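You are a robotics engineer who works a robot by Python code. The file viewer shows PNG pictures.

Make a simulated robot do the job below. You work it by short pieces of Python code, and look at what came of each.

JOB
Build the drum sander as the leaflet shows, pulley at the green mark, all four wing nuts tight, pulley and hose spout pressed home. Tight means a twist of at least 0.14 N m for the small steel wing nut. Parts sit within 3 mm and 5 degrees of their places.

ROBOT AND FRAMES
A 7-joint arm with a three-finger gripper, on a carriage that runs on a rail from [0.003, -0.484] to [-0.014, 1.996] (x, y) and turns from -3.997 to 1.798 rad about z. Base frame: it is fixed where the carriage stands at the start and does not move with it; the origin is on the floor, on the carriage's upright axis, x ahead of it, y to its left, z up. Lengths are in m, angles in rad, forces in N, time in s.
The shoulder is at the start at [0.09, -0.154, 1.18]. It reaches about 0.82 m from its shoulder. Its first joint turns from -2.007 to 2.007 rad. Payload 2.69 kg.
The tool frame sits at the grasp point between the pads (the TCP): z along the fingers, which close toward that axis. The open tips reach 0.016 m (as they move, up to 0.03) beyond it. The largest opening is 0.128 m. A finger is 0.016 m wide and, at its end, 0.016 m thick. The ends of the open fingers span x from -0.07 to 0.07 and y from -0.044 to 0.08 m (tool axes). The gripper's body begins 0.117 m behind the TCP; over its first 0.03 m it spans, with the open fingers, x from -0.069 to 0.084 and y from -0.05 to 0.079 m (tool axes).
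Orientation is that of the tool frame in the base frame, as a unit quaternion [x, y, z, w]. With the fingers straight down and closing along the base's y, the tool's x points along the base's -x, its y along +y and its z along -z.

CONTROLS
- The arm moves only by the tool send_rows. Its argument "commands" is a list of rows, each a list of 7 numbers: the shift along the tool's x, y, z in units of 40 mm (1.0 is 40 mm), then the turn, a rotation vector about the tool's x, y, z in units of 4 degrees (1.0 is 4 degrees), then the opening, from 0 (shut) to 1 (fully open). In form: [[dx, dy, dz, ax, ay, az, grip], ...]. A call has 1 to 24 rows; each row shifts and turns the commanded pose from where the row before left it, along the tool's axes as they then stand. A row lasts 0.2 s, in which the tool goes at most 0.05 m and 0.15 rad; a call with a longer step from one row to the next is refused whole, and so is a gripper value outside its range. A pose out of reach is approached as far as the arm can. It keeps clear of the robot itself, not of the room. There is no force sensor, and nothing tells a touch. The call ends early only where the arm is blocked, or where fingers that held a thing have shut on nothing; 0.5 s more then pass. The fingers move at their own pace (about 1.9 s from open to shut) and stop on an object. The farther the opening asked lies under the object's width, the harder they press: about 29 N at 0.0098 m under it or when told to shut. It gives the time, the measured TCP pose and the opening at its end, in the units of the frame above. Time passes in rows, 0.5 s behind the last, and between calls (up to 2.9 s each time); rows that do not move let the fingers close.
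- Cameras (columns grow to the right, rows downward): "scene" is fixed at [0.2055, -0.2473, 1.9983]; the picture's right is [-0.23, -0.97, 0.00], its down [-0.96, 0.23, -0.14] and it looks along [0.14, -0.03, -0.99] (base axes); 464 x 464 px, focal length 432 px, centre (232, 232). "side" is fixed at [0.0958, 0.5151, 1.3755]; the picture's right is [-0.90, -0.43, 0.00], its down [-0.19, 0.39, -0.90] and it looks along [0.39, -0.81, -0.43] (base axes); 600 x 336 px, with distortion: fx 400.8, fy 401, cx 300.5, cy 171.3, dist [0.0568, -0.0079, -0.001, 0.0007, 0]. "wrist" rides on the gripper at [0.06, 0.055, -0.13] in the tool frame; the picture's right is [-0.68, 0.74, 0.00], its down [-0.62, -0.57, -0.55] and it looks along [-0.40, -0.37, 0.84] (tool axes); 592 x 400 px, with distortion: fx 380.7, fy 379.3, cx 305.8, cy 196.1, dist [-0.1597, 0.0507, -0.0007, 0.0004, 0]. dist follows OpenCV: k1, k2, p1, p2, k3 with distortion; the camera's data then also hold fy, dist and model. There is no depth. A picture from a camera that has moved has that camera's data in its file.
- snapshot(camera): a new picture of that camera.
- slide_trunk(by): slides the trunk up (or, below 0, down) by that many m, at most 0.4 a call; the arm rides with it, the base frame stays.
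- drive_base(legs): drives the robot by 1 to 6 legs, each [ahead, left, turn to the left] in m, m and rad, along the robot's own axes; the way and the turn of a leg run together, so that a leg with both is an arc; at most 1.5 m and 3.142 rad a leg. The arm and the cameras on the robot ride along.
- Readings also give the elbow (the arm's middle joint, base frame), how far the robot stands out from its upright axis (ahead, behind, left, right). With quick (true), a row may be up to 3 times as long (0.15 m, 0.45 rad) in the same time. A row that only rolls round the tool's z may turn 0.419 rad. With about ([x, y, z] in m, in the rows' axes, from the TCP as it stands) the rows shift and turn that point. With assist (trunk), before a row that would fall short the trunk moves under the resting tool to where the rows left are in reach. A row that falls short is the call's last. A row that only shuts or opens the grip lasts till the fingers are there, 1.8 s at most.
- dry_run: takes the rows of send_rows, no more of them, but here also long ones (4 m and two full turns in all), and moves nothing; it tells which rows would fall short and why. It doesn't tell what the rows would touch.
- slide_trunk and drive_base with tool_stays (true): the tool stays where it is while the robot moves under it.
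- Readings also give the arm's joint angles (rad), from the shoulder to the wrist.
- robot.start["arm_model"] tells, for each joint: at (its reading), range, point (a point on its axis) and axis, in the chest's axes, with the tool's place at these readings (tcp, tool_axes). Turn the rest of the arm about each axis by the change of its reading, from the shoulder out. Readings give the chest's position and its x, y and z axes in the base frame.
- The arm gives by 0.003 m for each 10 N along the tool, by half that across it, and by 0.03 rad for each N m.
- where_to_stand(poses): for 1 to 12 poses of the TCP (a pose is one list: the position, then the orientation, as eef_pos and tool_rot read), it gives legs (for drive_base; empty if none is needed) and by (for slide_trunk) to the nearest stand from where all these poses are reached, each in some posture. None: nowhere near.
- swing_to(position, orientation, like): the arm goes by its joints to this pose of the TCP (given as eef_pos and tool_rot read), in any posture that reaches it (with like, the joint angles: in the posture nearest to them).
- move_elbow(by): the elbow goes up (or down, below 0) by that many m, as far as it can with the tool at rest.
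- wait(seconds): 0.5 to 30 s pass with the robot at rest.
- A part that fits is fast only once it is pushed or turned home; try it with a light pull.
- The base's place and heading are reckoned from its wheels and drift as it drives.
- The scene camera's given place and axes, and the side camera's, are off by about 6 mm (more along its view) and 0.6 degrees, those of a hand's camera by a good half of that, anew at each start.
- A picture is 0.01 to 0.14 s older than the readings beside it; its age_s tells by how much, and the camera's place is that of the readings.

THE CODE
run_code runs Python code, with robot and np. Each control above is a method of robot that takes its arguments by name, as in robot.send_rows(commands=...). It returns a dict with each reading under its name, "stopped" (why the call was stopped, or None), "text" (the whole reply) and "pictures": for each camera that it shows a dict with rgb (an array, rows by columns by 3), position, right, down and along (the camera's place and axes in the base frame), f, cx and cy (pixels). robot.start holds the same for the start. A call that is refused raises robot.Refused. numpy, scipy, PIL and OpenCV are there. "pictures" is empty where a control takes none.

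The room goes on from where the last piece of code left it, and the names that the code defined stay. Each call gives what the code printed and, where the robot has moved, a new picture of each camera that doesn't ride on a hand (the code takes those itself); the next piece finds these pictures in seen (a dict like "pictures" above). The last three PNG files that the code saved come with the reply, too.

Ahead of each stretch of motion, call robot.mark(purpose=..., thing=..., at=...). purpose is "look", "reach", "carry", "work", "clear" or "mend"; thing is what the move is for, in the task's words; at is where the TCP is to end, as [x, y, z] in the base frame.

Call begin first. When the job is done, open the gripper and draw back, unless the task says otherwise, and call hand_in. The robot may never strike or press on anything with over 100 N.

Request:
begin()

```text
The code runs in /workdir/runs/start0.
clock: 0.0
eef_pos: [0.2199, -0.3613, 1.2316]
tool_rot: [0.002, 1.0, 0.0, 0.001]
gripper_width: 0.1279
joint angles: [1.381, -0.37, -0.089, 1.714, -0.578, 1.834, -1.588]
elbow: [0.0936, -0.1628, 1.4907]
trunk travel left (down, up): [-0.817, 0.173]
robot x, y, heading: [0.0008, 0.0022, 0.001]
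stands out: [0.3, 0.218, 2.207, 0.694]
chest position: [-0.0007, 0.0006, 1.2007]
chest axes: [[1.0, 0.0, 0.0], [0.0, 1.0, 0.0], [0.0, 0.0, 1.0]]
at 0 s; pictures: scene, side
```

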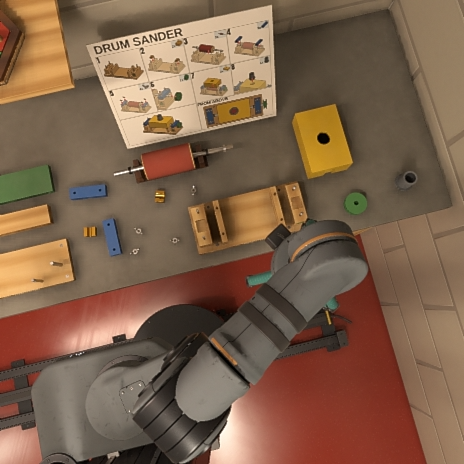

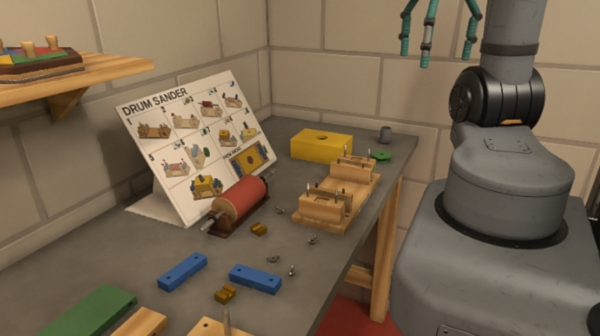

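```python
import cv2, json
from PIL import Image
s=robot.start
print(s.keys())
for k,v in s.items():
    if k not in('pictures','text'): print(k,v)
def save(pic,name,scale=2,crop=None):
    a=pic['rgb'] if isinstance(pic,dict) else pic
    if crop: a=a[crop[1]:crop[3],crop[0]:crop[2]]
    a=cv2.resize(np.ascontiguousarray(a),None,fx=scale,fy=scale,interpolation=cv2.INTER_CUBIC)
    Image.fromarray(a).save(name)
P={}
for c in ['scene','side','wrist']:
    r=robot.snapshot(camera=c); P[c]=r['pictures'][c]
    print({k:v for k,v in P[c].items() if k!='rgb'})
save(P['scene'],'a.png',5,(80,0,290,160))
save(P['side'],'b.png',3,(100,50,420,336))
save(P['wrist'],'c.png',2)
```

```text
dict_keys(['stopped', 'text', 'clock', 'eef_pos', 'tool_rot', 'gripper_width', 'joint angles', 'elbow', 'trunk travel left (down, up)', 'robot x, y, heading', 'stands out', 'chest position', 'chest axes', 'pictures', 'arm_model'])
stopped None
clock 0.0
eef_pos [0.2199, -0.3613, 1.2316]
tool_rot [0.002, 1.0, 0.0, 0.001]
gripper_width 0.1279
joint angles [1.381, -0.37, -0.089, 1.714, -0.578, 1.834, -1.588]
elbow [0.0936, -0.1628, 1.4907]
trunk travel left (down, up) [-0.817, 0.173]
robot x, y, heading [0.0008, 0.0022, 0.001]
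stands out [0.3, 0.218, 2.207, 0.694]
chest position [-0.0007, 0.0006, 1.2007]
chest axes [[1.0, 0.0, 0.0], [0.0, 1.0, 0.0], [0.0, 0.0, 1.0]]
arm_model {'at': [1.38021, -0.37018, -0.08866, 1.71339, -0.57753, 1.83469, -1.58755], 'range': [[-1.95477, 1.95477], [-2.35619, 2.35619], [-0.31416, 2.70526], [0.03491, 2.56563], [-2.86234, 2.86234], [-2.86234, 2.86234], [-3.00197, 3.00197]], 'point': [[0.06, 0.0, -0.1], [0.0897, -0.1542, -0.02], [0.0897, -0.1542, 0.0], [0.0948, -0.1623, 0.2892], [0.1354, -0.2269, 0.3202], [0.2196, -0.361, 0.3117], [0.2197, -0.361, 0.2417]], 'axis': [[0.0, 0.0, -1.0], [0.0, 0.0, -1.0], [0.8469, 0.5318, 0.0], [0.8469, 0.5318, 0.0], [0.531, -0.8457, -0.054], [0.8665, -0.0156, -0.499], [0.0013, 0.0001, -1.0]], 'slides': [False, False, False, False, False, False, False], 'tcp': [0.22, -0.361, 0.0317], 'tool_axes': [[-1.0, 0.0013, -0.0013], [0.0013, 1.0, 0.0001], [0.0013, 0.0001, -1.0]]}
{'position': array([ 0.2055, -0.2473,  1.9983]), 'right': array([-0.2327, -0.9726,  0.    ]), 'down': array([-0.9624,  0.2302, -0.1442]), 'along': array([ 0.1403, -0.0336, -0.9895]), 'f': 432.0, 'cx': 232.0, 'cy': 232.0, 'age_s': 0.104}
{'position': array([0.0958, 0.5151, 1.3755]), 'right': array([-0.9029, -0.4299,  0.    ]), 'down': array([-0.1854,  0.3893, -0.9023]), 'along': array([ 0.3879, -0.8146, -0.4312]), 'f': 400.8, 'cx': 300.5, 'cy': 171.3, 'fy': 401.0, 'dist': array([ 0.0568, -0.0079, -0.001 ,  0.0007,  0.    ]), 'model': 'radial', 'age_s': 0.098}
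{'position': array([ 0.1589, -0.3066,  1.3605]), 'right': array([6.775e-01, 7.355e-01, 1.000e-04]), 'down': array([ 0.6142, -0.5659,  0.55  ]), 'along': array([ 0.4046, -0.3726, -0.8352]), 'f': 380.7, 'cx': 305.8, 'cy': 196.1, 'fy': 379.3, 'dist': array([-0.1597,  0.0507, -0.0007,  0.0004,  0.    ]), 'model': 'radial', 'age_s': 0.095}
at 0 s; pictures: a.png, b.png, c.png
```

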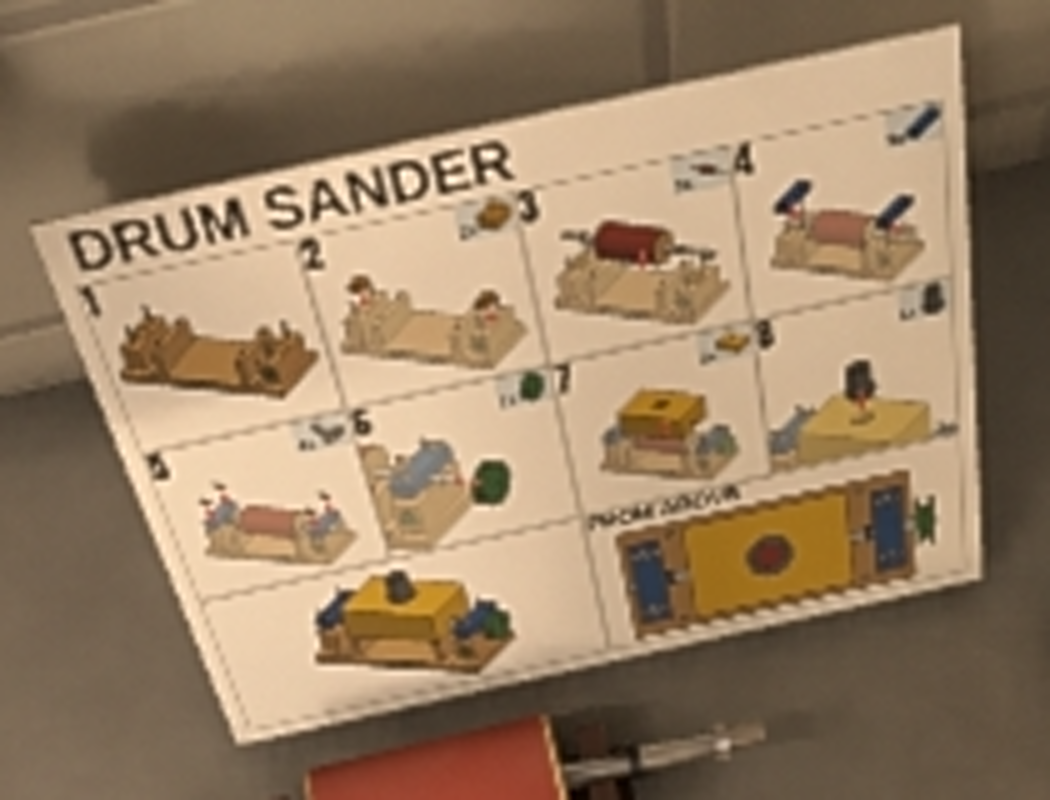

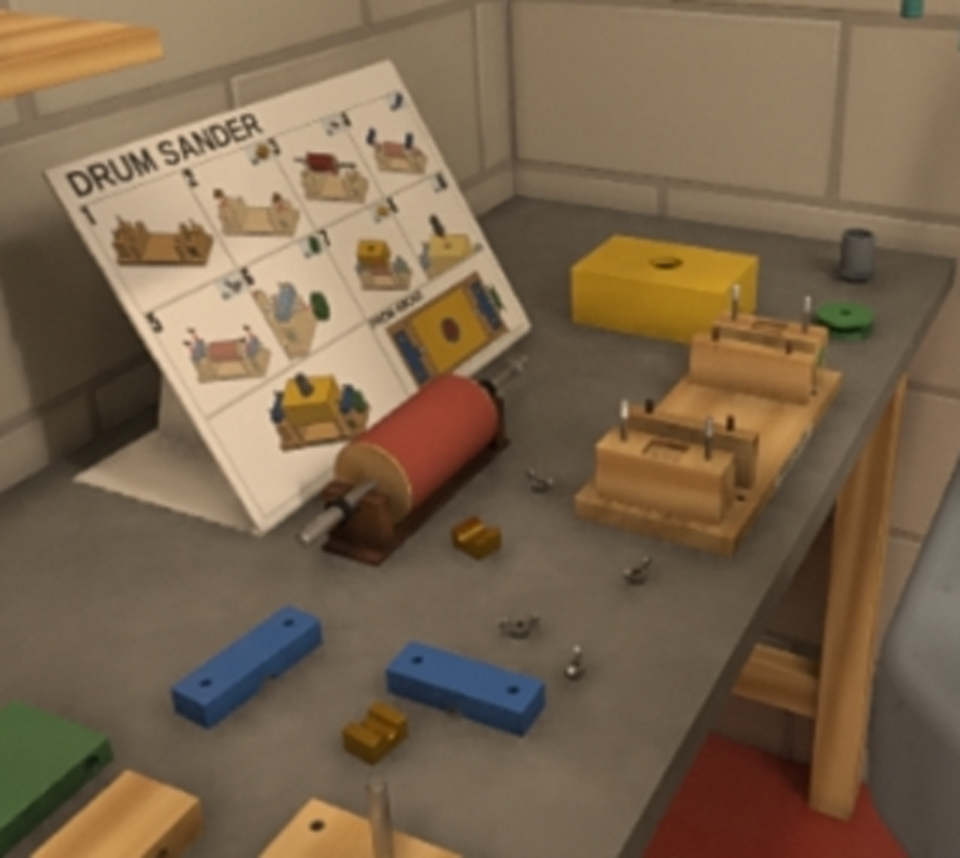

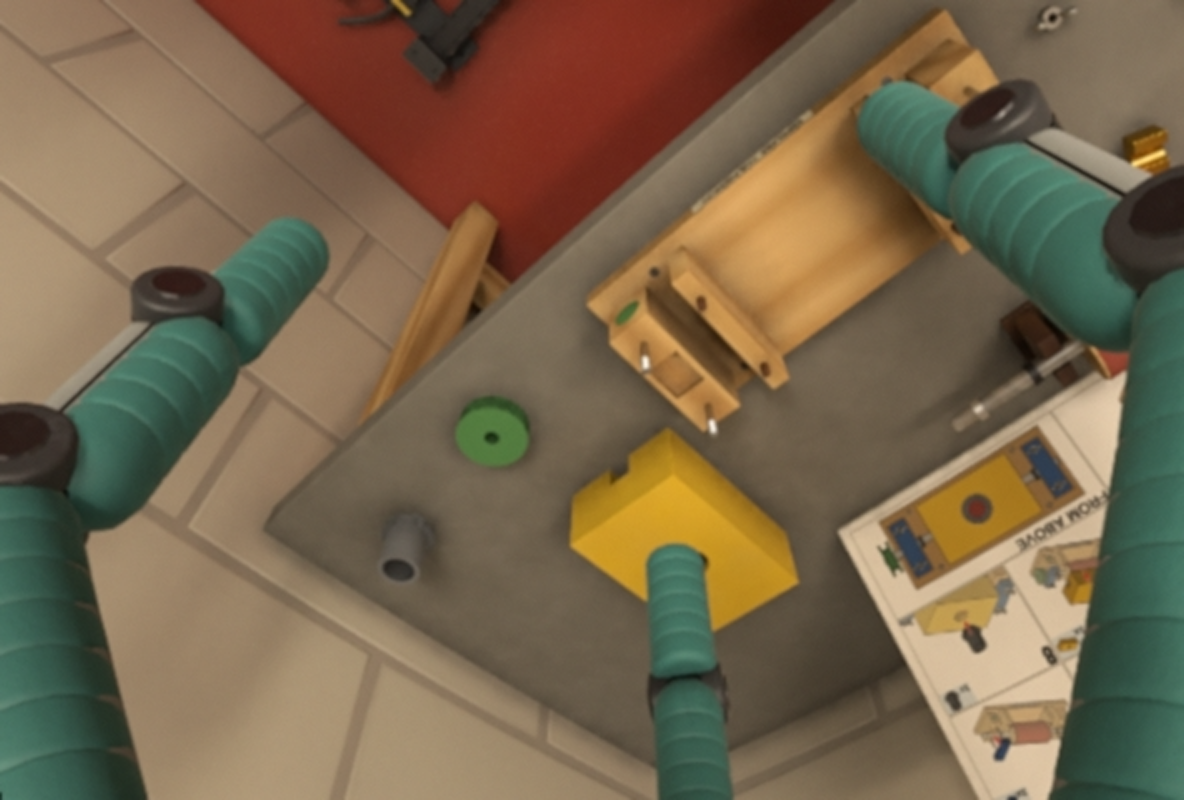

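```python
from scipy.spatial.transform import Rotation as Rot
def snap(c,n=1):
    ps=[robot.snapshot(camera=c) for i in range(n)]
    p=dict(ps[-1]['pictures'][c]); 
    p['rgb']=np.clip(np.mean([q['pictures'][c]['rgb'].astype(float) for q in ps],0).round(),0,255).astype(np.uint8)
    return p
r=robot.snapshot(camera='scene'); print(r.keys(), r['text'])
S0=snap('scene',6); D0=snap('side',6); W0=snap('wrist',6)
print(robot.snapshot(camera='scene')['text'])
save(S0,'a.png',7,(60,130,210,270))
save(S0,'b.png',6,(180,95,370,265))
save(D0,'c.png',6,(230,120,410,290))
```

```text
dict_keys(['stopped', 'text', 'taken', 'pictures']) taken
taken
at 0 s; pictures: a.png, b.png, c.png
```

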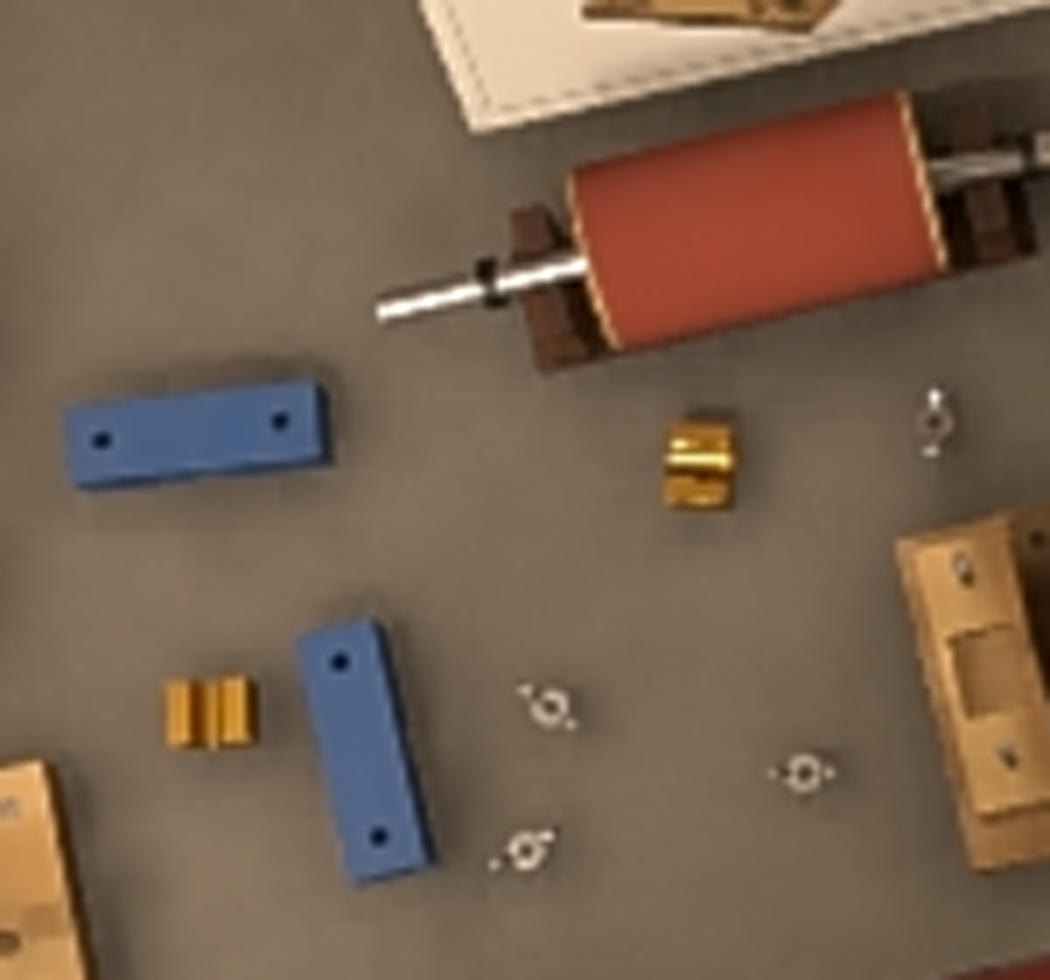

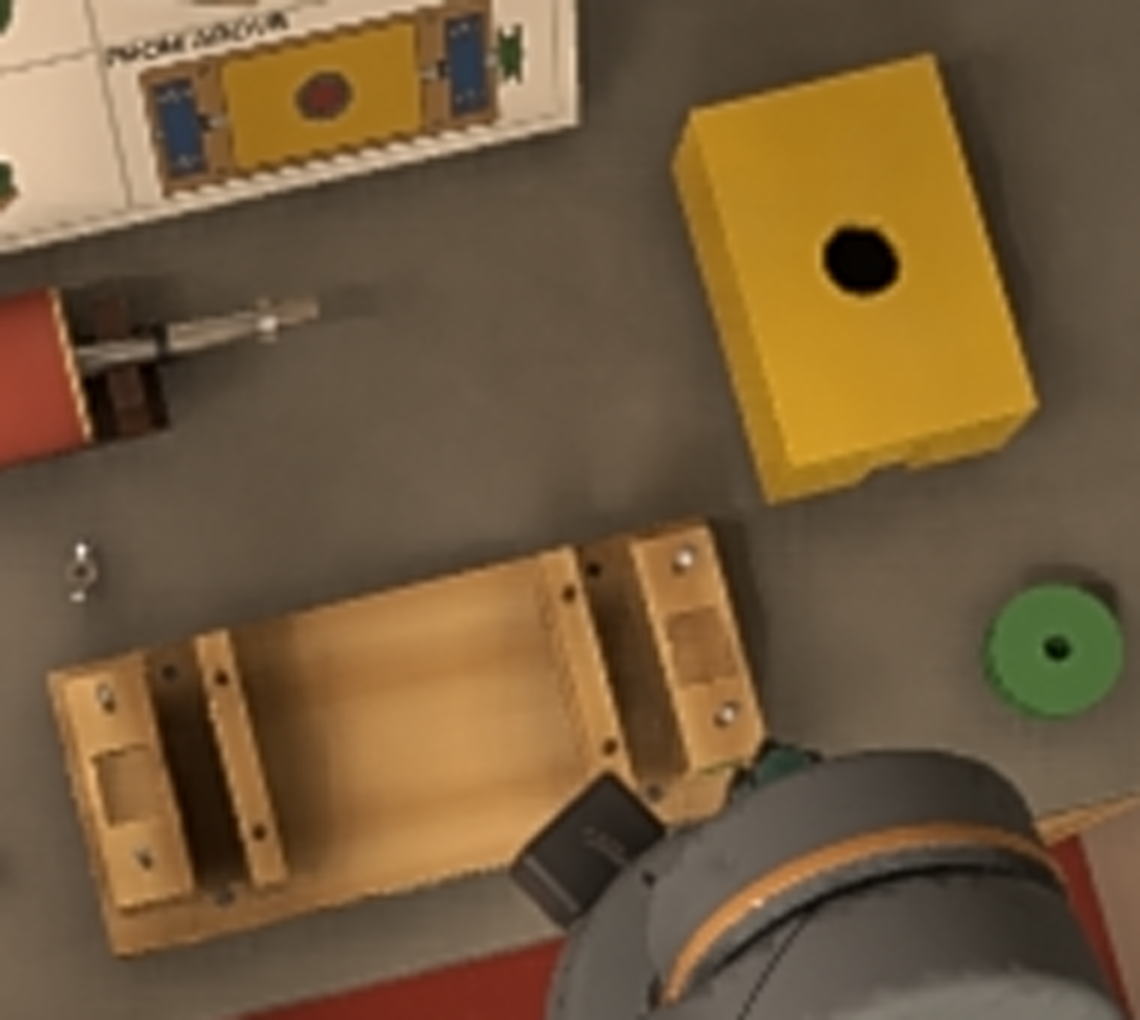

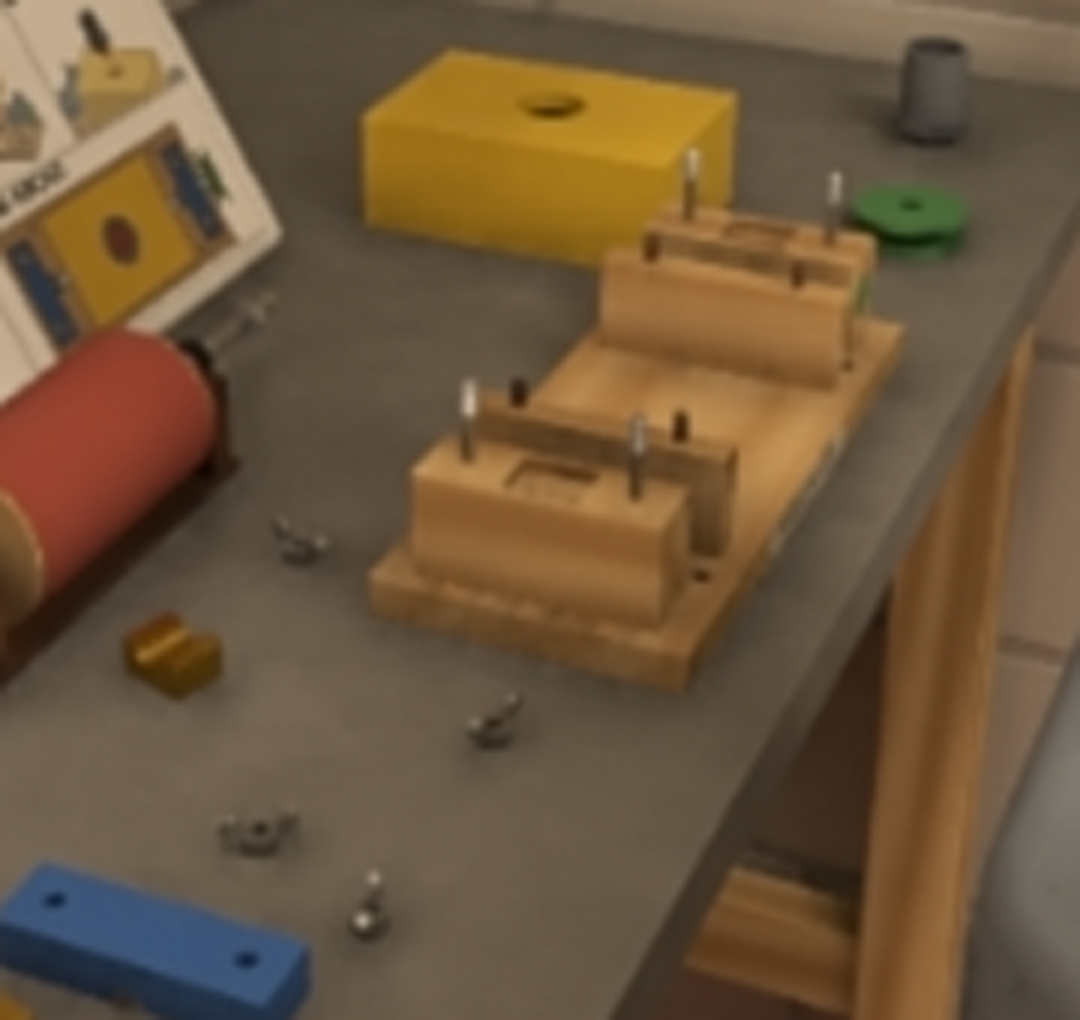

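```python
def Kd(p):
    K=np.array([[p['f'],0,p['cx']],[0,p.get('fy',p['f']),p['cy']],[0,0,1.]])
    return K,np.array(p.get('dist',np.zeros(5)),float)
def Rc(p):
    M=np.array([p['right'],p['down'],p['along']],float).T
    U,_,V=np.linalg.svd(M); return U@V
def ray(p,uv):
    K,d=Kd(p)
    x=cv2.undistortPointsIter(np.array([[uv]],float),K,d,None,None,(3,50,1e-9))[0,0]
    v=Rc(p)@np.array([x[0],x[1],1]); return np.array(p['position'],float),v/np.linalg.norm(v)
def proj(p,X):
    K,d=Kd(p); X=np.atleast_2d(np.array(X,float))
    Y=(X-p['position'])@Rc(p)
    return cv2.projectPoints(Y,np.zeros(3),np.zeros(3),K,d)[0][:,0].squeeze()
def onz(p,uv,z):
    o,v=ray(p,uv); return o+v*(z-o[2])/v[2]
def tri(obs):
    A=np.zeros((3,3));b=np.zeros(3)
    rs=[ray(p,uv) for p,uv in obs]
    for o,v in rs:
        M=np.eye(3)-np.outer(v,v);A+=M;b+=M@o
    X=np.linalg.solve(A,b)
    return X,[round(1000*np.linalg.norm(np.cross(X-o,v)),1) for o,v in rs]
def px(crop,sc,u,v): return (crop[0]+(u+.5)/sc-.5,crop[1]+(v+.5)/sc-.5)
np.set_printoptions(precision=4,suppress=True,linewidth=160)
A=lambda u,v:px((60,130),7,u,v);B=lambda u,v:px((180,95),6,u,v);C=lambda u,v:px((230,120),6,u,v); D3=lambda u,v:px((100,50),3,u,v)
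W2=lambda u,v:px((0,0),2,u,v)
pts={'studLfar':(B(104,692),C(469,382),None),'studLnear':(B(142,855),C(640,418),None),'studRfar':(B(686,557),C(692,150),W2(713,431)),'studRnear':(B(729,713),C(836,174),W2(646,368)),
'hoodhole':(B(861,261),C(552,103),None),'pulley':(B(1057,648),C(911,205),W2(492,437)),
'hoodc1':(B(692,111),C(364,121),W2(798,581)),'hoodc2':(B(934,54),C(452,50),None),'hoodc3':(B(1039,402),C(738,92),W2(571,541)),
'nut1':(A(934,422),C(298,546),None),'nut2':(A(803,773),C(492,727),W2(1050,18)),'nut3':(A(550,707),C(260,830),None),'nut4':(A(525,851),C(367,915),None),
'capB1':(A(340,662),C(54,900),None),'capB2':(A(379,836),C(246,960),None),'capA1':(A(101,440),D3(205,683),None),'capA2':(A(280,421),D3(288,623),None),
'baseLnear':(B(117,954),C(688,655),W2(945,11)),'baseLfar':(B(50,674),C(371,575),None),
}
for k,(a,b,c) in pts.items():
    X,e=tri([(S0,a),(D0,b)]); s=f'{k:10s} {X} {e}'
    if c: s+=f'  SW {tri([(S0,a),(W0,c)])}  DW {tri([(D0,b),(W0,c)])}'
    print(s)
save(W0,'a.png',5,(180,110,420,320))
save(W0,'b.png',5,(400,0,592,220))
save(D0,'c.png',6,(145,165,315,315))
```

```text
studLfar   [ 0.4244 -0.212   0.9647] [np.float64(0.4), np.float64(0.4)]
studLnear  [ 0.3561 -0.212   0.9651] [np.float64(0.0), np.float64(0.0)]
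studRfar   [ 0.4234 -0.4547  0.9702] [np.float64(0.3), np.float64(0.3)]  SW (array([ 0.4271, -0.4601,  0.9492]), [np.float64(1.1), np.float64(1.1)])  DW (array([ 0.4199, -0.4548,  0.9679]), [np.float64(4.5), np.float64(4.5)])
studRnear  [ 0.3566 -0.4554  0.9699] [np.float64(0.1), np.float64(0.1)]  SW (array([ 0.3591, -0.4605,  0.9495]), [np.float64(1.0), np.float64(1.0)])  DW (array([ 0.3532, -0.4544,  0.969 ]), [np.float64(3.5), np.float64(3.5)])
hoodhole   [ 0.5387 -0.5673  0.936 ] [np.float64(0.1), np.float64(0.1)]
pulley     [ 0.3614 -0.6177  0.892 ] [np.float64(1.3), np.float64(1.3)]  SW (array([ 0.3652, -0.6273,  0.866 ]), [np.float64(1.5), np.float64(1.5)])  DW (array([ 0.3556, -0.6104,  0.8942]), [np.float64(2.9), np.float64(2.9)])
hoodc1     [ 0.6223 -0.5157  0.9304] [np.float64(0.6), np.float64(0.6)]  SW (array([ 0.6307, -0.5213,  0.9102]), [np.float64(0.7), np.float64(0.7)])  DW (array([ 0.618 , -0.5147,  0.9279]), [np.float64(4.2), np.float64(4.2)])
hoodc2     [ 0.6219 -0.6231  0.9346] [np.float64(0.2), np.float64(0.2)]
hoodc3     [ 0.4593 -0.6249  0.9356] [np.float64(1.5), np.float64(1.5)]  SW (array([ 0.4689, -0.6378,  0.9001]), [np.float64(0.8), np.float64(0.8)])  DW (array([ 0.4495, -0.6131,  0.9375]), [np.float64(5.2), np.float64(5.2)])
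nut1       [ 0.4987 -0.2109  0.875 ] [np.float64(0.6), np.float64(0.6)]
nut2       [ 0.379  -0.1334  0.8738] [np.float64(0.5), np.float64(0.5)]  SW (array([ 0.382 , -0.131 ,  0.8552]), [np.float64(0.5), np.float64(0.5)])  DW (array([ 0.3772, -0.1357,  0.8712]), [np.float64(2.4), np.float64(2.4)])
nut3       [ 0.4251 -0.0465  0.8743] [np.float64(0.9), np.float64(0.9)]
nut4       [ 0.3747 -0.0259  0.8722] [np.float64(0.6), np.float64(0.6)]
capB1      [0.4581 0.0242 0.886 ] [np.float64(0.4), np.float64(0.4)]
capB2      [0.3907 0.0227 0.8859] [np.float64(0.5), np.float64(0.5)]
capA1      [0.5625 0.0956 0.8853] [np.float64(0.4), np.float64(0.4)]
capA2      [0.554  0.0286 0.8857] [np.float64(0.3), np.float64(0.3)]
baseLnear  [ 0.327  -0.1895  0.8855] [np.float64(1.2), np.float64(1.2)]  SW (array([ 0.3292, -0.1875,  0.87  ]), [np.float64(1.2), np.float64(1.2)])  DW (array([ 0.3246, -0.19  ,  0.8849]), [np.float64(1.3), np.float64(1.3)])
baseLfar   [ 0.4543 -0.1882  0.886 ] [np.float64(0.5), np.float64(0.5)]
at 0 s; pictures: a.png, b.png, c.png
```

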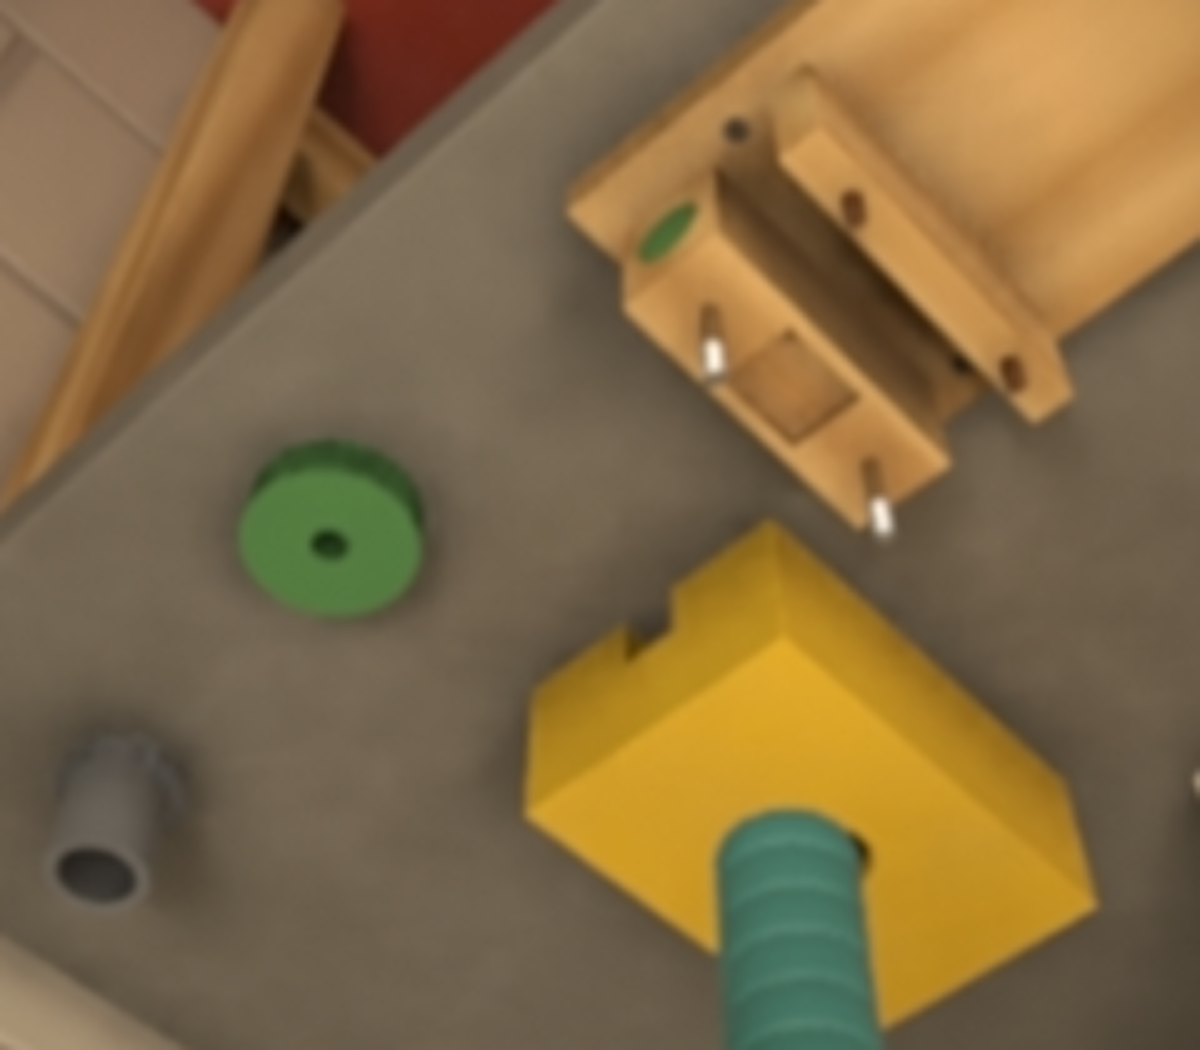

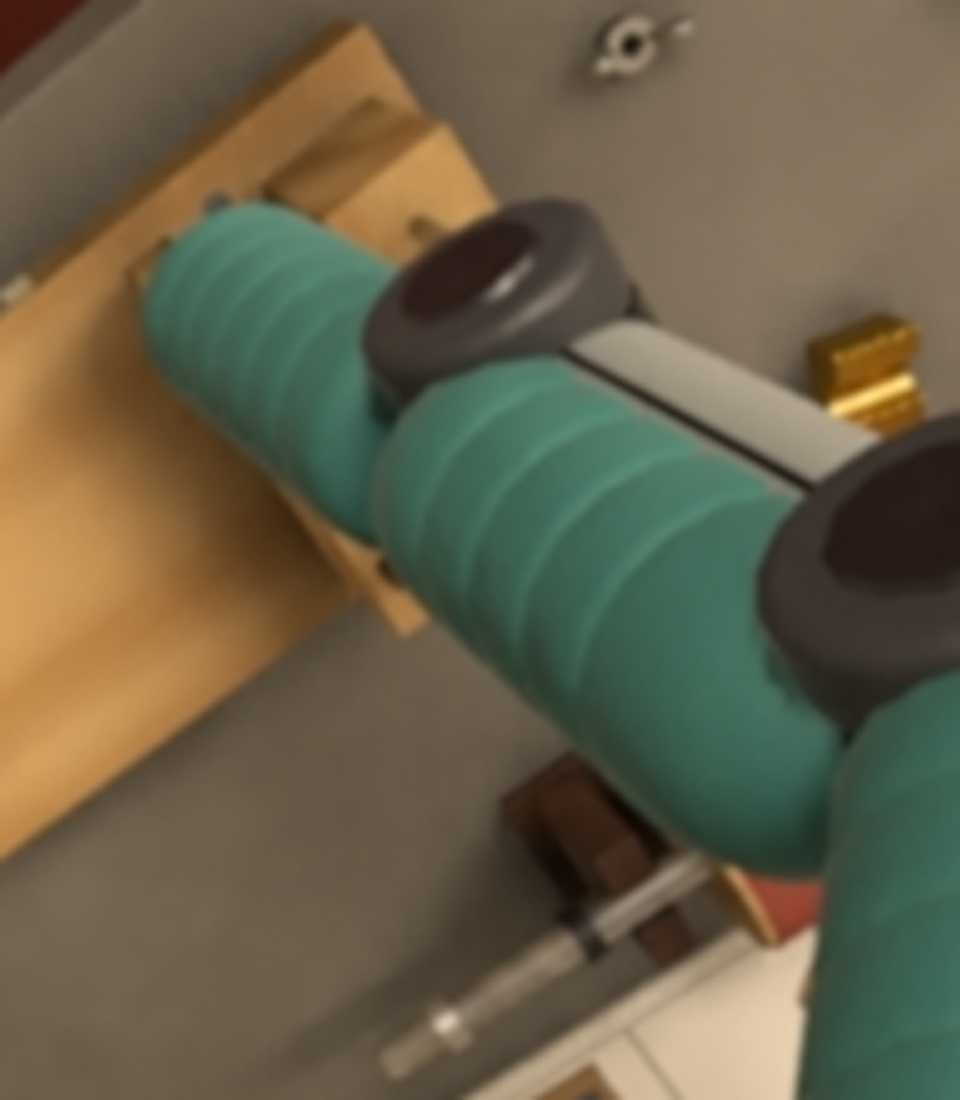

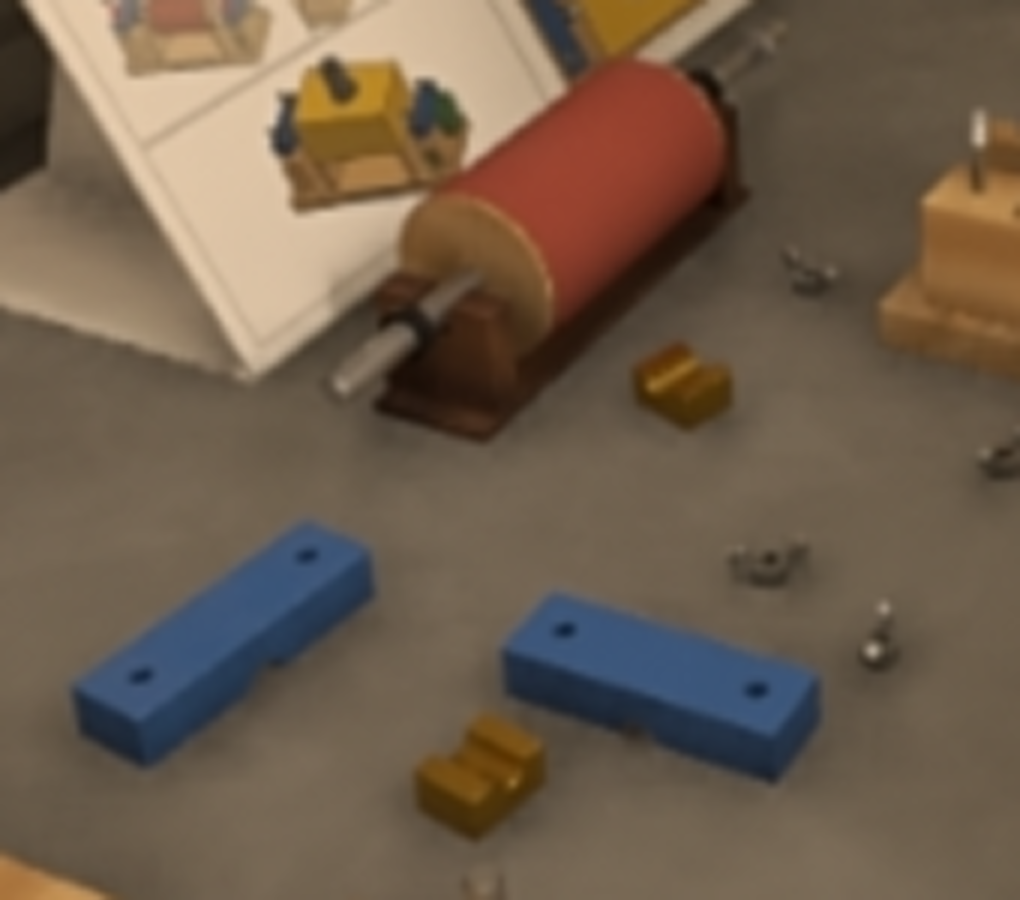

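```python
save(D0,'a.png',8,(385,0,505,85))
# rectify leaflet from scene
src=np.float32([px((80,0),5,31,226),px((80,0),5,959,22),px((80,0),5,983,577),px((80,0),5,238,745)])
dst=np.float32([[0,0],[1500,0],[1500,1060],[0,1060]])
H=cv2.getPerspectiveTransform(src,dst)
Image.fromarray(cv2.warpPerspective(S0['rgb'],H,(1500,1060),flags=cv2.INTER_LANCZOS4)).save('b.png')
for a,b in zip(src,[D3(45,170),D3(390,61),D3(532,328),D3(263,533)]): print(tri([(S0,tuple(a)),(D0,b)]))
E=lambda u,v:px((145,165),6,u,v)
for k,(a,b) in {'shaftL':(A(377,313),E(338,388)),'shaftR':(B(318,308),E(780,28)),'collarL':(A(490,282),E(405,325)),'collarR':(B(160,341),E(708,85)),'sh1':(A(701,464),E(683,368)),'sh2':(A(207,712),E(481,760))}.items(): print(k,tri([(S0,a),(D0,b)]))
save(S0,'c.png',6,(330,140,464,250))
```

```text
(array([ 0.8016, -0.0634,  1.1309]), [np.float64(1.0), np.float64(1.0)])
(array([ 0.7999, -0.4783,  1.1326]), [np.float64(0.1), np.float64(0.1)])
(array([ 0.6503, -0.4785,  0.8753]), [np.float64(0.8), np.float64(0.8)])
(array([ 0.6528, -0.0627,  0.8726]), [np.float64(0.5), np.float64(0.5)])
shaftL (array([ 0.5769, -0.0211,  0.9141]), [np.float64(0.3), np.float64(0.3)])
shaftR (array([ 0.5798, -0.3385,  0.9139]), [np.float64(0.1), np.float64(0.1)])
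collarL (array([ 0.5798, -0.0636,  0.9139]), [np.float64(0.6), np.float64(0.6)])
collarR (array([ 0.5782, -0.2688,  0.9177]), [np.float64(1.9), np.float64(1.9)])
sh1 (array([ 0.5021, -0.1218,  0.8831]), [np.float64(0.3), np.float64(0.3)])
sh2 (array([0.4522, 0.0775, 0.8801]), [np.float64(0.6), np.float64(0.6)])
at 0 s; pictures: a.png, b.png, c.png
```

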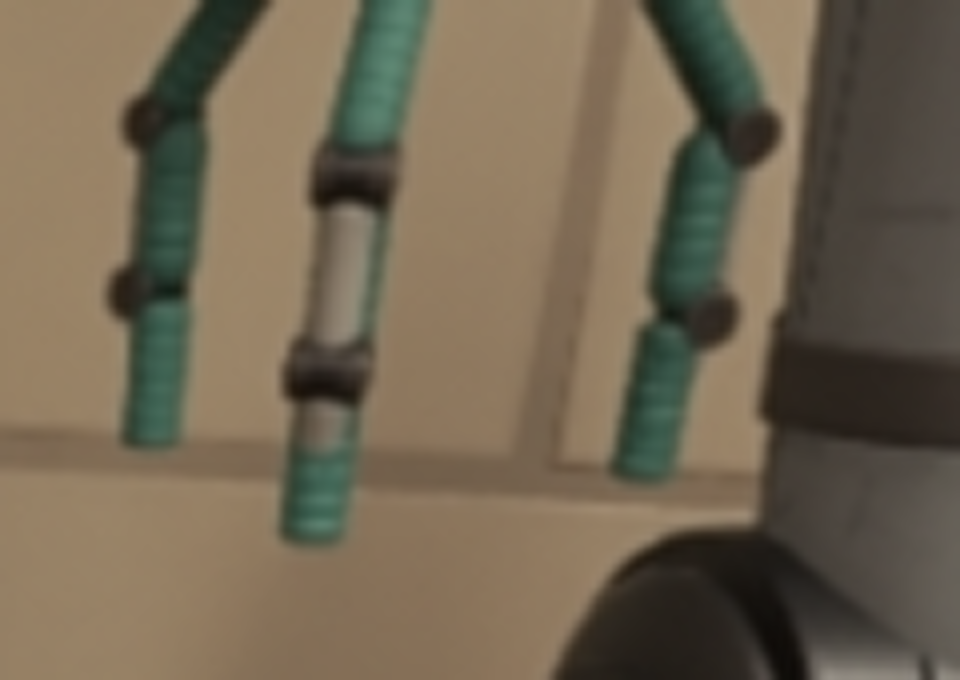

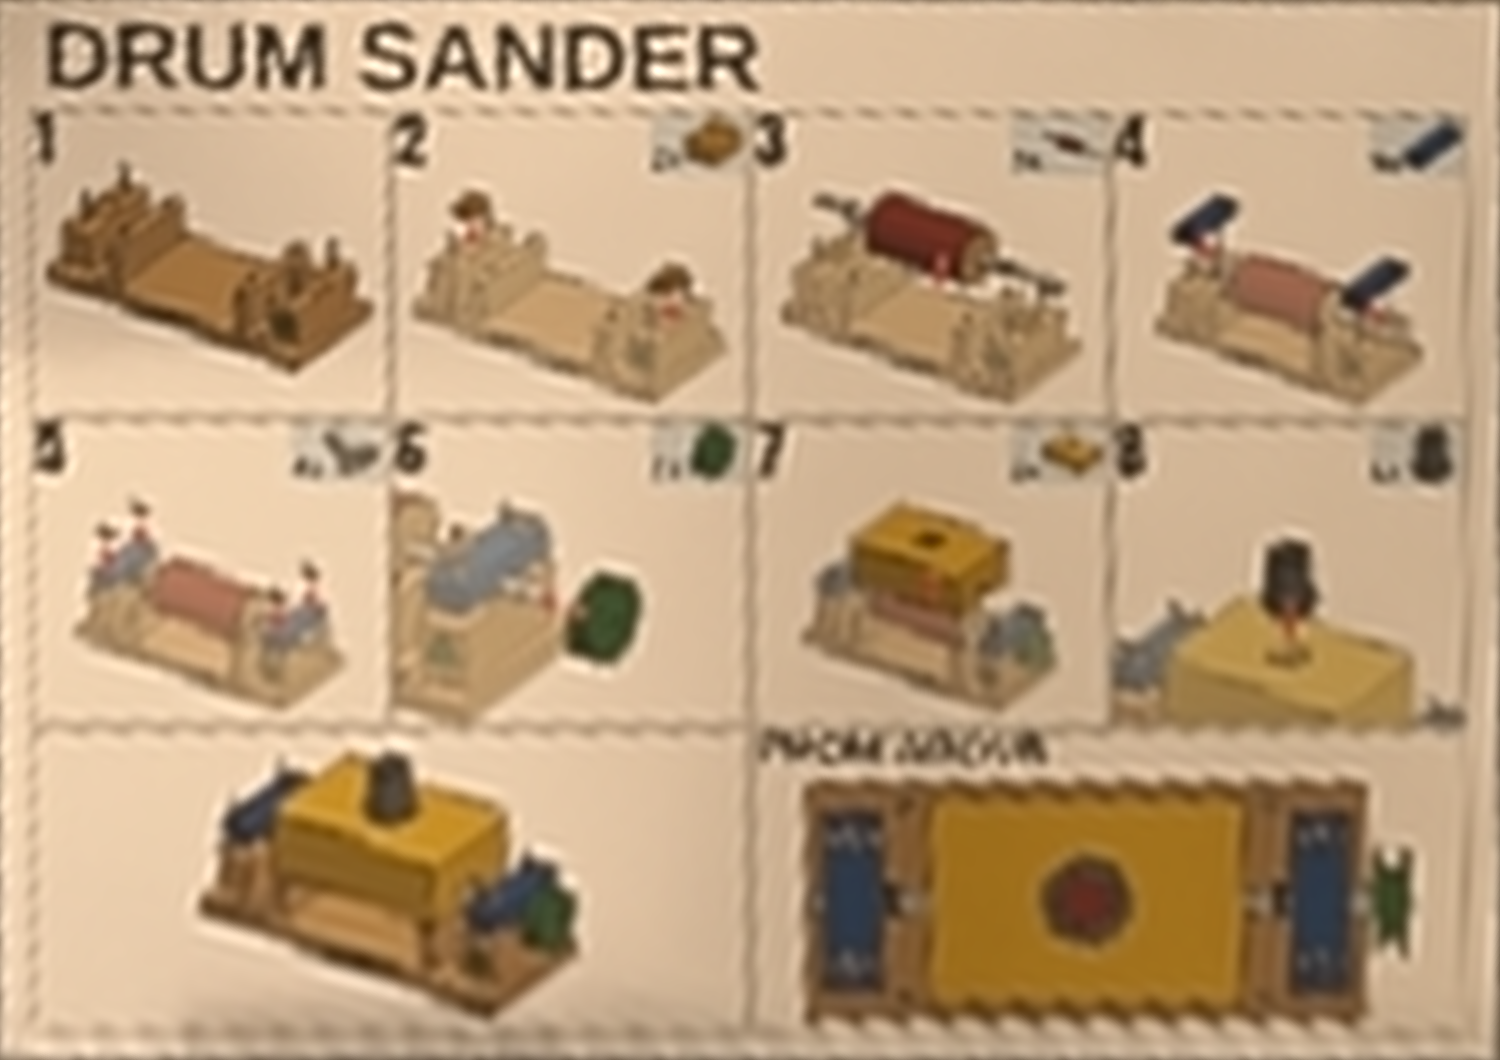

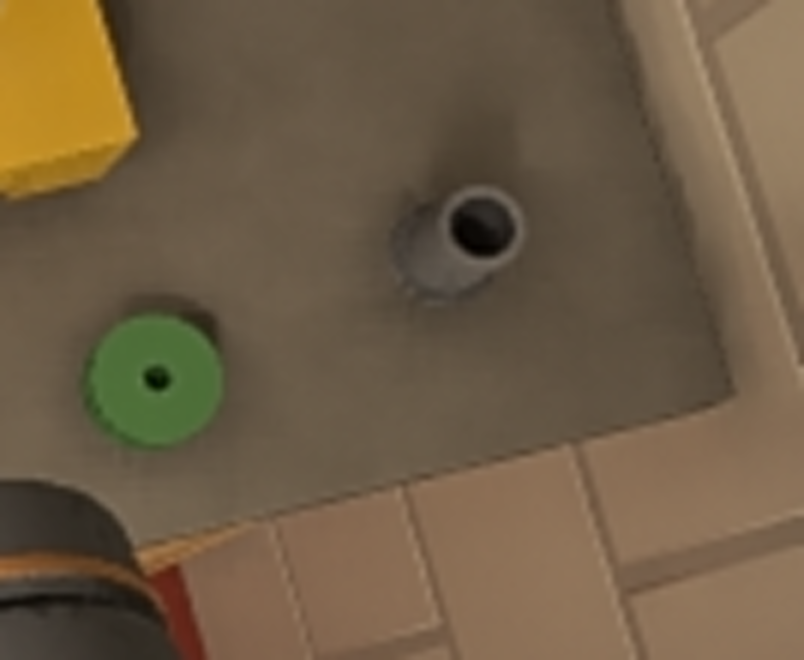

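```python
from scipy.spatial.transform import Slerp
RD=np.array([[-1,0,0],[0,1,0],[0,0,-1.]])
def Rz(d): return Rot.from_euler('z',d,degrees=True).as_matrix()
def down(yaw): return Rz(yaw)@RD
def yawof(R): return np.degrees(np.arctan2(-R[0,1],R[1,1]))
ST={'r':robot.start}
CMD={'p':np.array(robot.start['eef_pos']),'R':Rot.from_quat(robot.start['tool_rot']).as_matrix(),'g':0.128}
LOG=[]
def meas(r=None):
    r=r or ST['r']; return np.array(r['eef_pos']),Rot.from_quat(r['tool_rot']).as_matrix()
def report(r=None):
    r=r or ST['r']; p,R=meas(r)
    print('t',r['clock'],'p',p,'yaw %.2f'%yawof(R),'err mm',(1000*(p-CMD['p'])).round(1),'rot err mrad',(1000*Rot.from_matrix(R@CMD['R'].T).as_rotvec()).round(1),'w',r['gripper_width'],'q',r['joint angles'],'chest z',r['chest position'][2],'stopped',r['stopped'])
def torows(poses,p0=None,R0=None):
    p=CMD['p'] if p0 is None else p0; R=CMD['R'] if R0 is None else R0; rows=[]
    for q,Q,g in poses:
        rows.append([*(R.T@(q-p)/0.04),*(np.degrees(Rot.from_matrix(R.T@Q).as_rotvec())/4),float(np.clip(g/0.128,0,1))]); p,R=q,Q
    return [[float(x) for x in r] for r in rows]
def plan(wps,v=0.035,w=0.13,blend=0.03,start=None):
    # wps: list of (p,R,g), None keeps the former; rounded corners and eased ends
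    P=[start or (CMD['p'],CMD['R'],CMD['g'])]
    for p,R,g in wps:
        P.append((P[-1][0] if p is None else np.array(p,float),P[-1][1] if R is None else R,P[-1][2] if g is None else g))
    L=[max(np.linalg.norm(b[0]-a[0])/v,Rot.from_matrix(a[1].T@b[1]).magnitude()/w,1e-3) for a,b in zip(P,P[1:])]
    s=np.r_[0,np.cumsum(L)]; sl=Slerp(s,Rot.from_matrix([x[1] for x in P])); PP=np.array([x[0] for x in P])
    lin=lambda t:np.array([np.interp(t,s,PP[:,i]) for i in range(3)])
    def pos(t):
        for i in range(1,len(s)-1):
            b=min(blend/v,L[i-1]/2,L[i]/2)
            if abs(t-s[i])<b:
                u=(t-s[i]+b)/(2*b); return (1-u)**2*lin(s[i]-b)+2*u*(1-u)*PP[i]+u*u*lin(s[i]+b)
        return lin(t)
    n=1
    while True:
        wt=np.array([min(1,(i+1)/2.5,(n-i)/3) for i in range(n)])
        if wt.sum()>=s[-1]: break
        n+=1
    ts=np.minimum(np.cumsum(wt)/wt.sum()*s[-1],s[-1])
    return [(pos(t),sl(t).as_matrix(),np.interp(t,s,[x[2] for x in P])) for t in ts]
def run(poses,quiet=False,**kw):
    for i in range(0,len(poses),24):
        ch=poses[i:i+24]
        r=robot.send_rows(commands=torows(ch),**kw); ST['r']=r
        CMD['p'],CMD['R'],CMD['g']=ch[-1]; LOG.append((dict(CMD),{k:v for k,v in r.items() if k!='pictures'}))
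        if r['stopped']: print(r['text']); break
    if not quiet: report()
    return r
def go(wps,**kw): return run(plan(wps,**kw))
def dry(poses,**kw):
    k=int(np.ceil(len(poses)/24)); ps=poses[::-1][::k][::-1]
    print(robot.dry_run(commands=torows(ps,**kw))['text'])
def grip(g,quiet=False): return run([(CMD['p'],CMD['R'],g)],quiet)
V={}
def look(name,n=4):
    p=snap('wrist',n); p['tp'],p['tR']=meas(); p['cmd']=dict(CMD); p['rd']={k:v for k,v in ST['r'].items() if k!='pictures'}; V[name]=p; return p
look('w0')
pl=plan([((0.43,-0.185,1.08),down(-8),0.046)])
dry(pl+plan([((0.502,-0.125,1.0),down(-12),0.046),((0.502,-0.125,0.90),None,None)],start=pl[-1]))
robot.mark(purpose='reach',thing='first bearing shell',at=[0.502,-0.126,0.905])
r=run(pl); print(r['text'], r['pictures'].keys())
save(look('w1'),'a.png',2)
```

```text
every row is in reach
t 2.7 p [ 0.4288 -0.1841  1.0789] yaw -7.80 err mm [-1.2  0.9 -1.1] rot err mrad [-2.   0.1  3.6] w 0.0456 q [0.695, -0.377, 0.091, 2.18, -0.278, 1.018, -0.449] chest z 1.2007 stopped None
clock: 2.7
eef_pos: [0.4288, -0.1841, 1.0789]
tool_rot: [0.068, 0.998, -0.001, 0.0]
gripper_width: 0.0456
joint angles: [0.695, -0.377, 0.091, 2.18, -0.278, 1.018, -0.449]
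elbow: [0.2399, -0.1206, 1.4844]
joints allow a turn about the tool's z of: [3.84, -2.618]
trunk travel left (down, up): [-0.817, 0.173]
robot x, y, heading: [0.0008, 0.0022, 0.001]
stands out: [0.501, 0.218, 2.207, 0.694]
chest position: [-0.0008, 0.0007, 1.2007]
chest axes: [[1.0, 0.0, 0.0001], [0.0, 1.0, -0.0001], [-0.0001, 0.0001, 1.0]] dict_keys([])
at 3 s; pictures: scene, side, a.png
```

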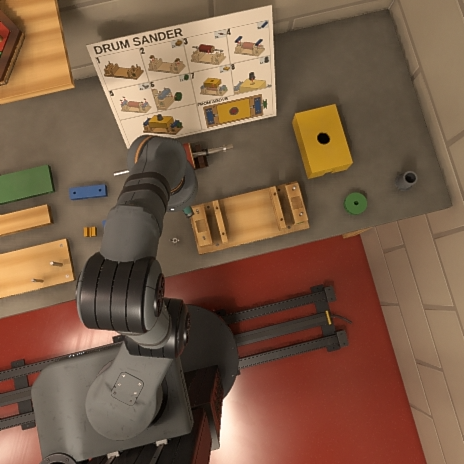

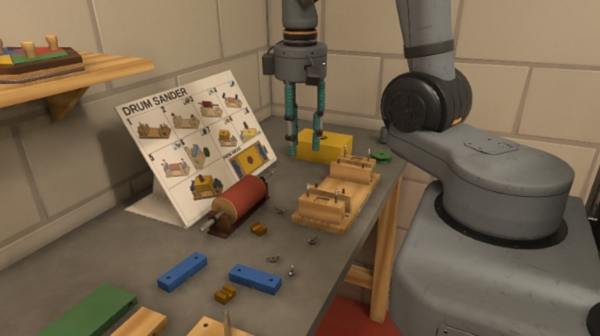

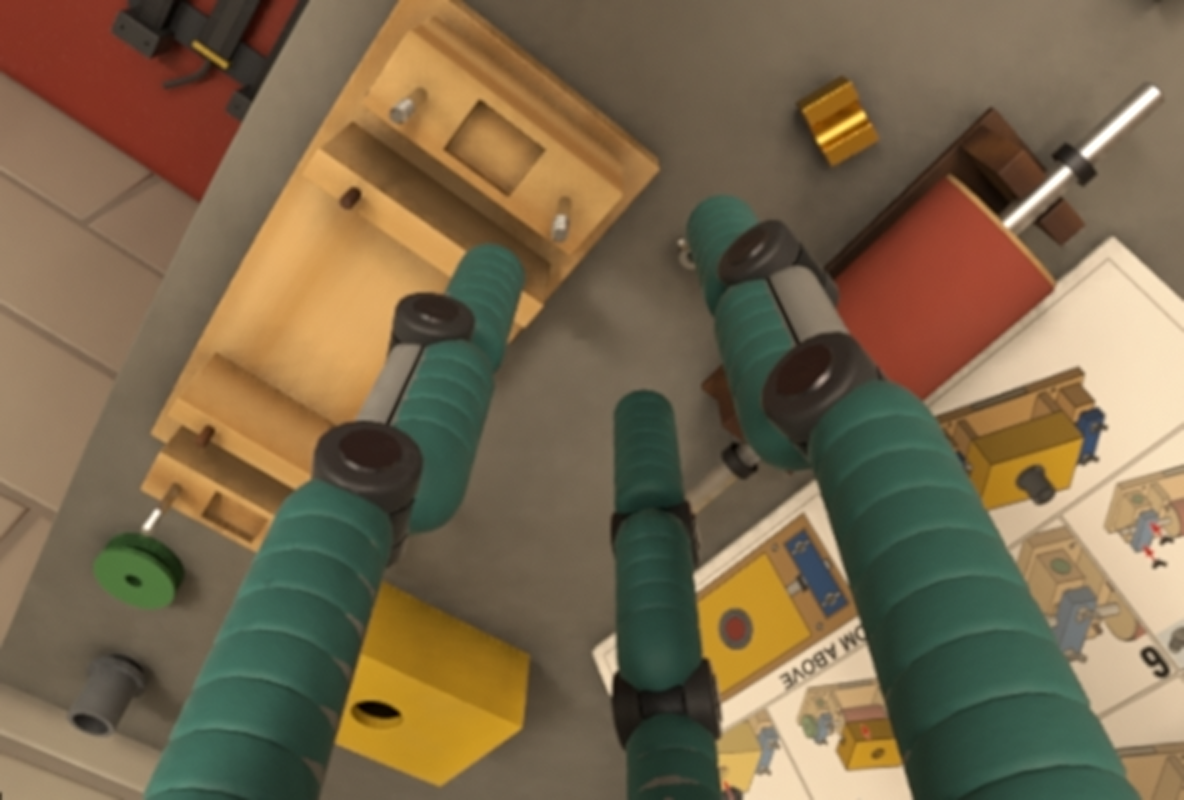

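```python
S1=snap('scene',6); D1=snap('side',6)
for n in ['w0','w1']:
    p=V[n]; print(p['tR'].T@(p['position']-p['tp'])); print((p['tR'].T@Rc(p)).T)
save(V['w1'],'a.png',6,(140,0,340,170))
save(V['w1'],'b.png',6,(385,20,592,170))
save(D1,'c.png',6,(245,0,355,170))
```

```text
[ 0.061   0.0545 -0.129 ]
[[-0.6746  0.7382  0.0012]
 [-0.6176 -0.5634 -0.5488]
 [-0.4044 -0.371   0.836 ]]
[ 0.0591  0.0554 -0.1289]
[[-0.6762  0.7367  0.0029]
 [-0.6167 -0.5639 -0.5493]
 [-0.403  -0.3733  0.8356]]
at 3 s; pictures: a.png, b.png, c.png
```

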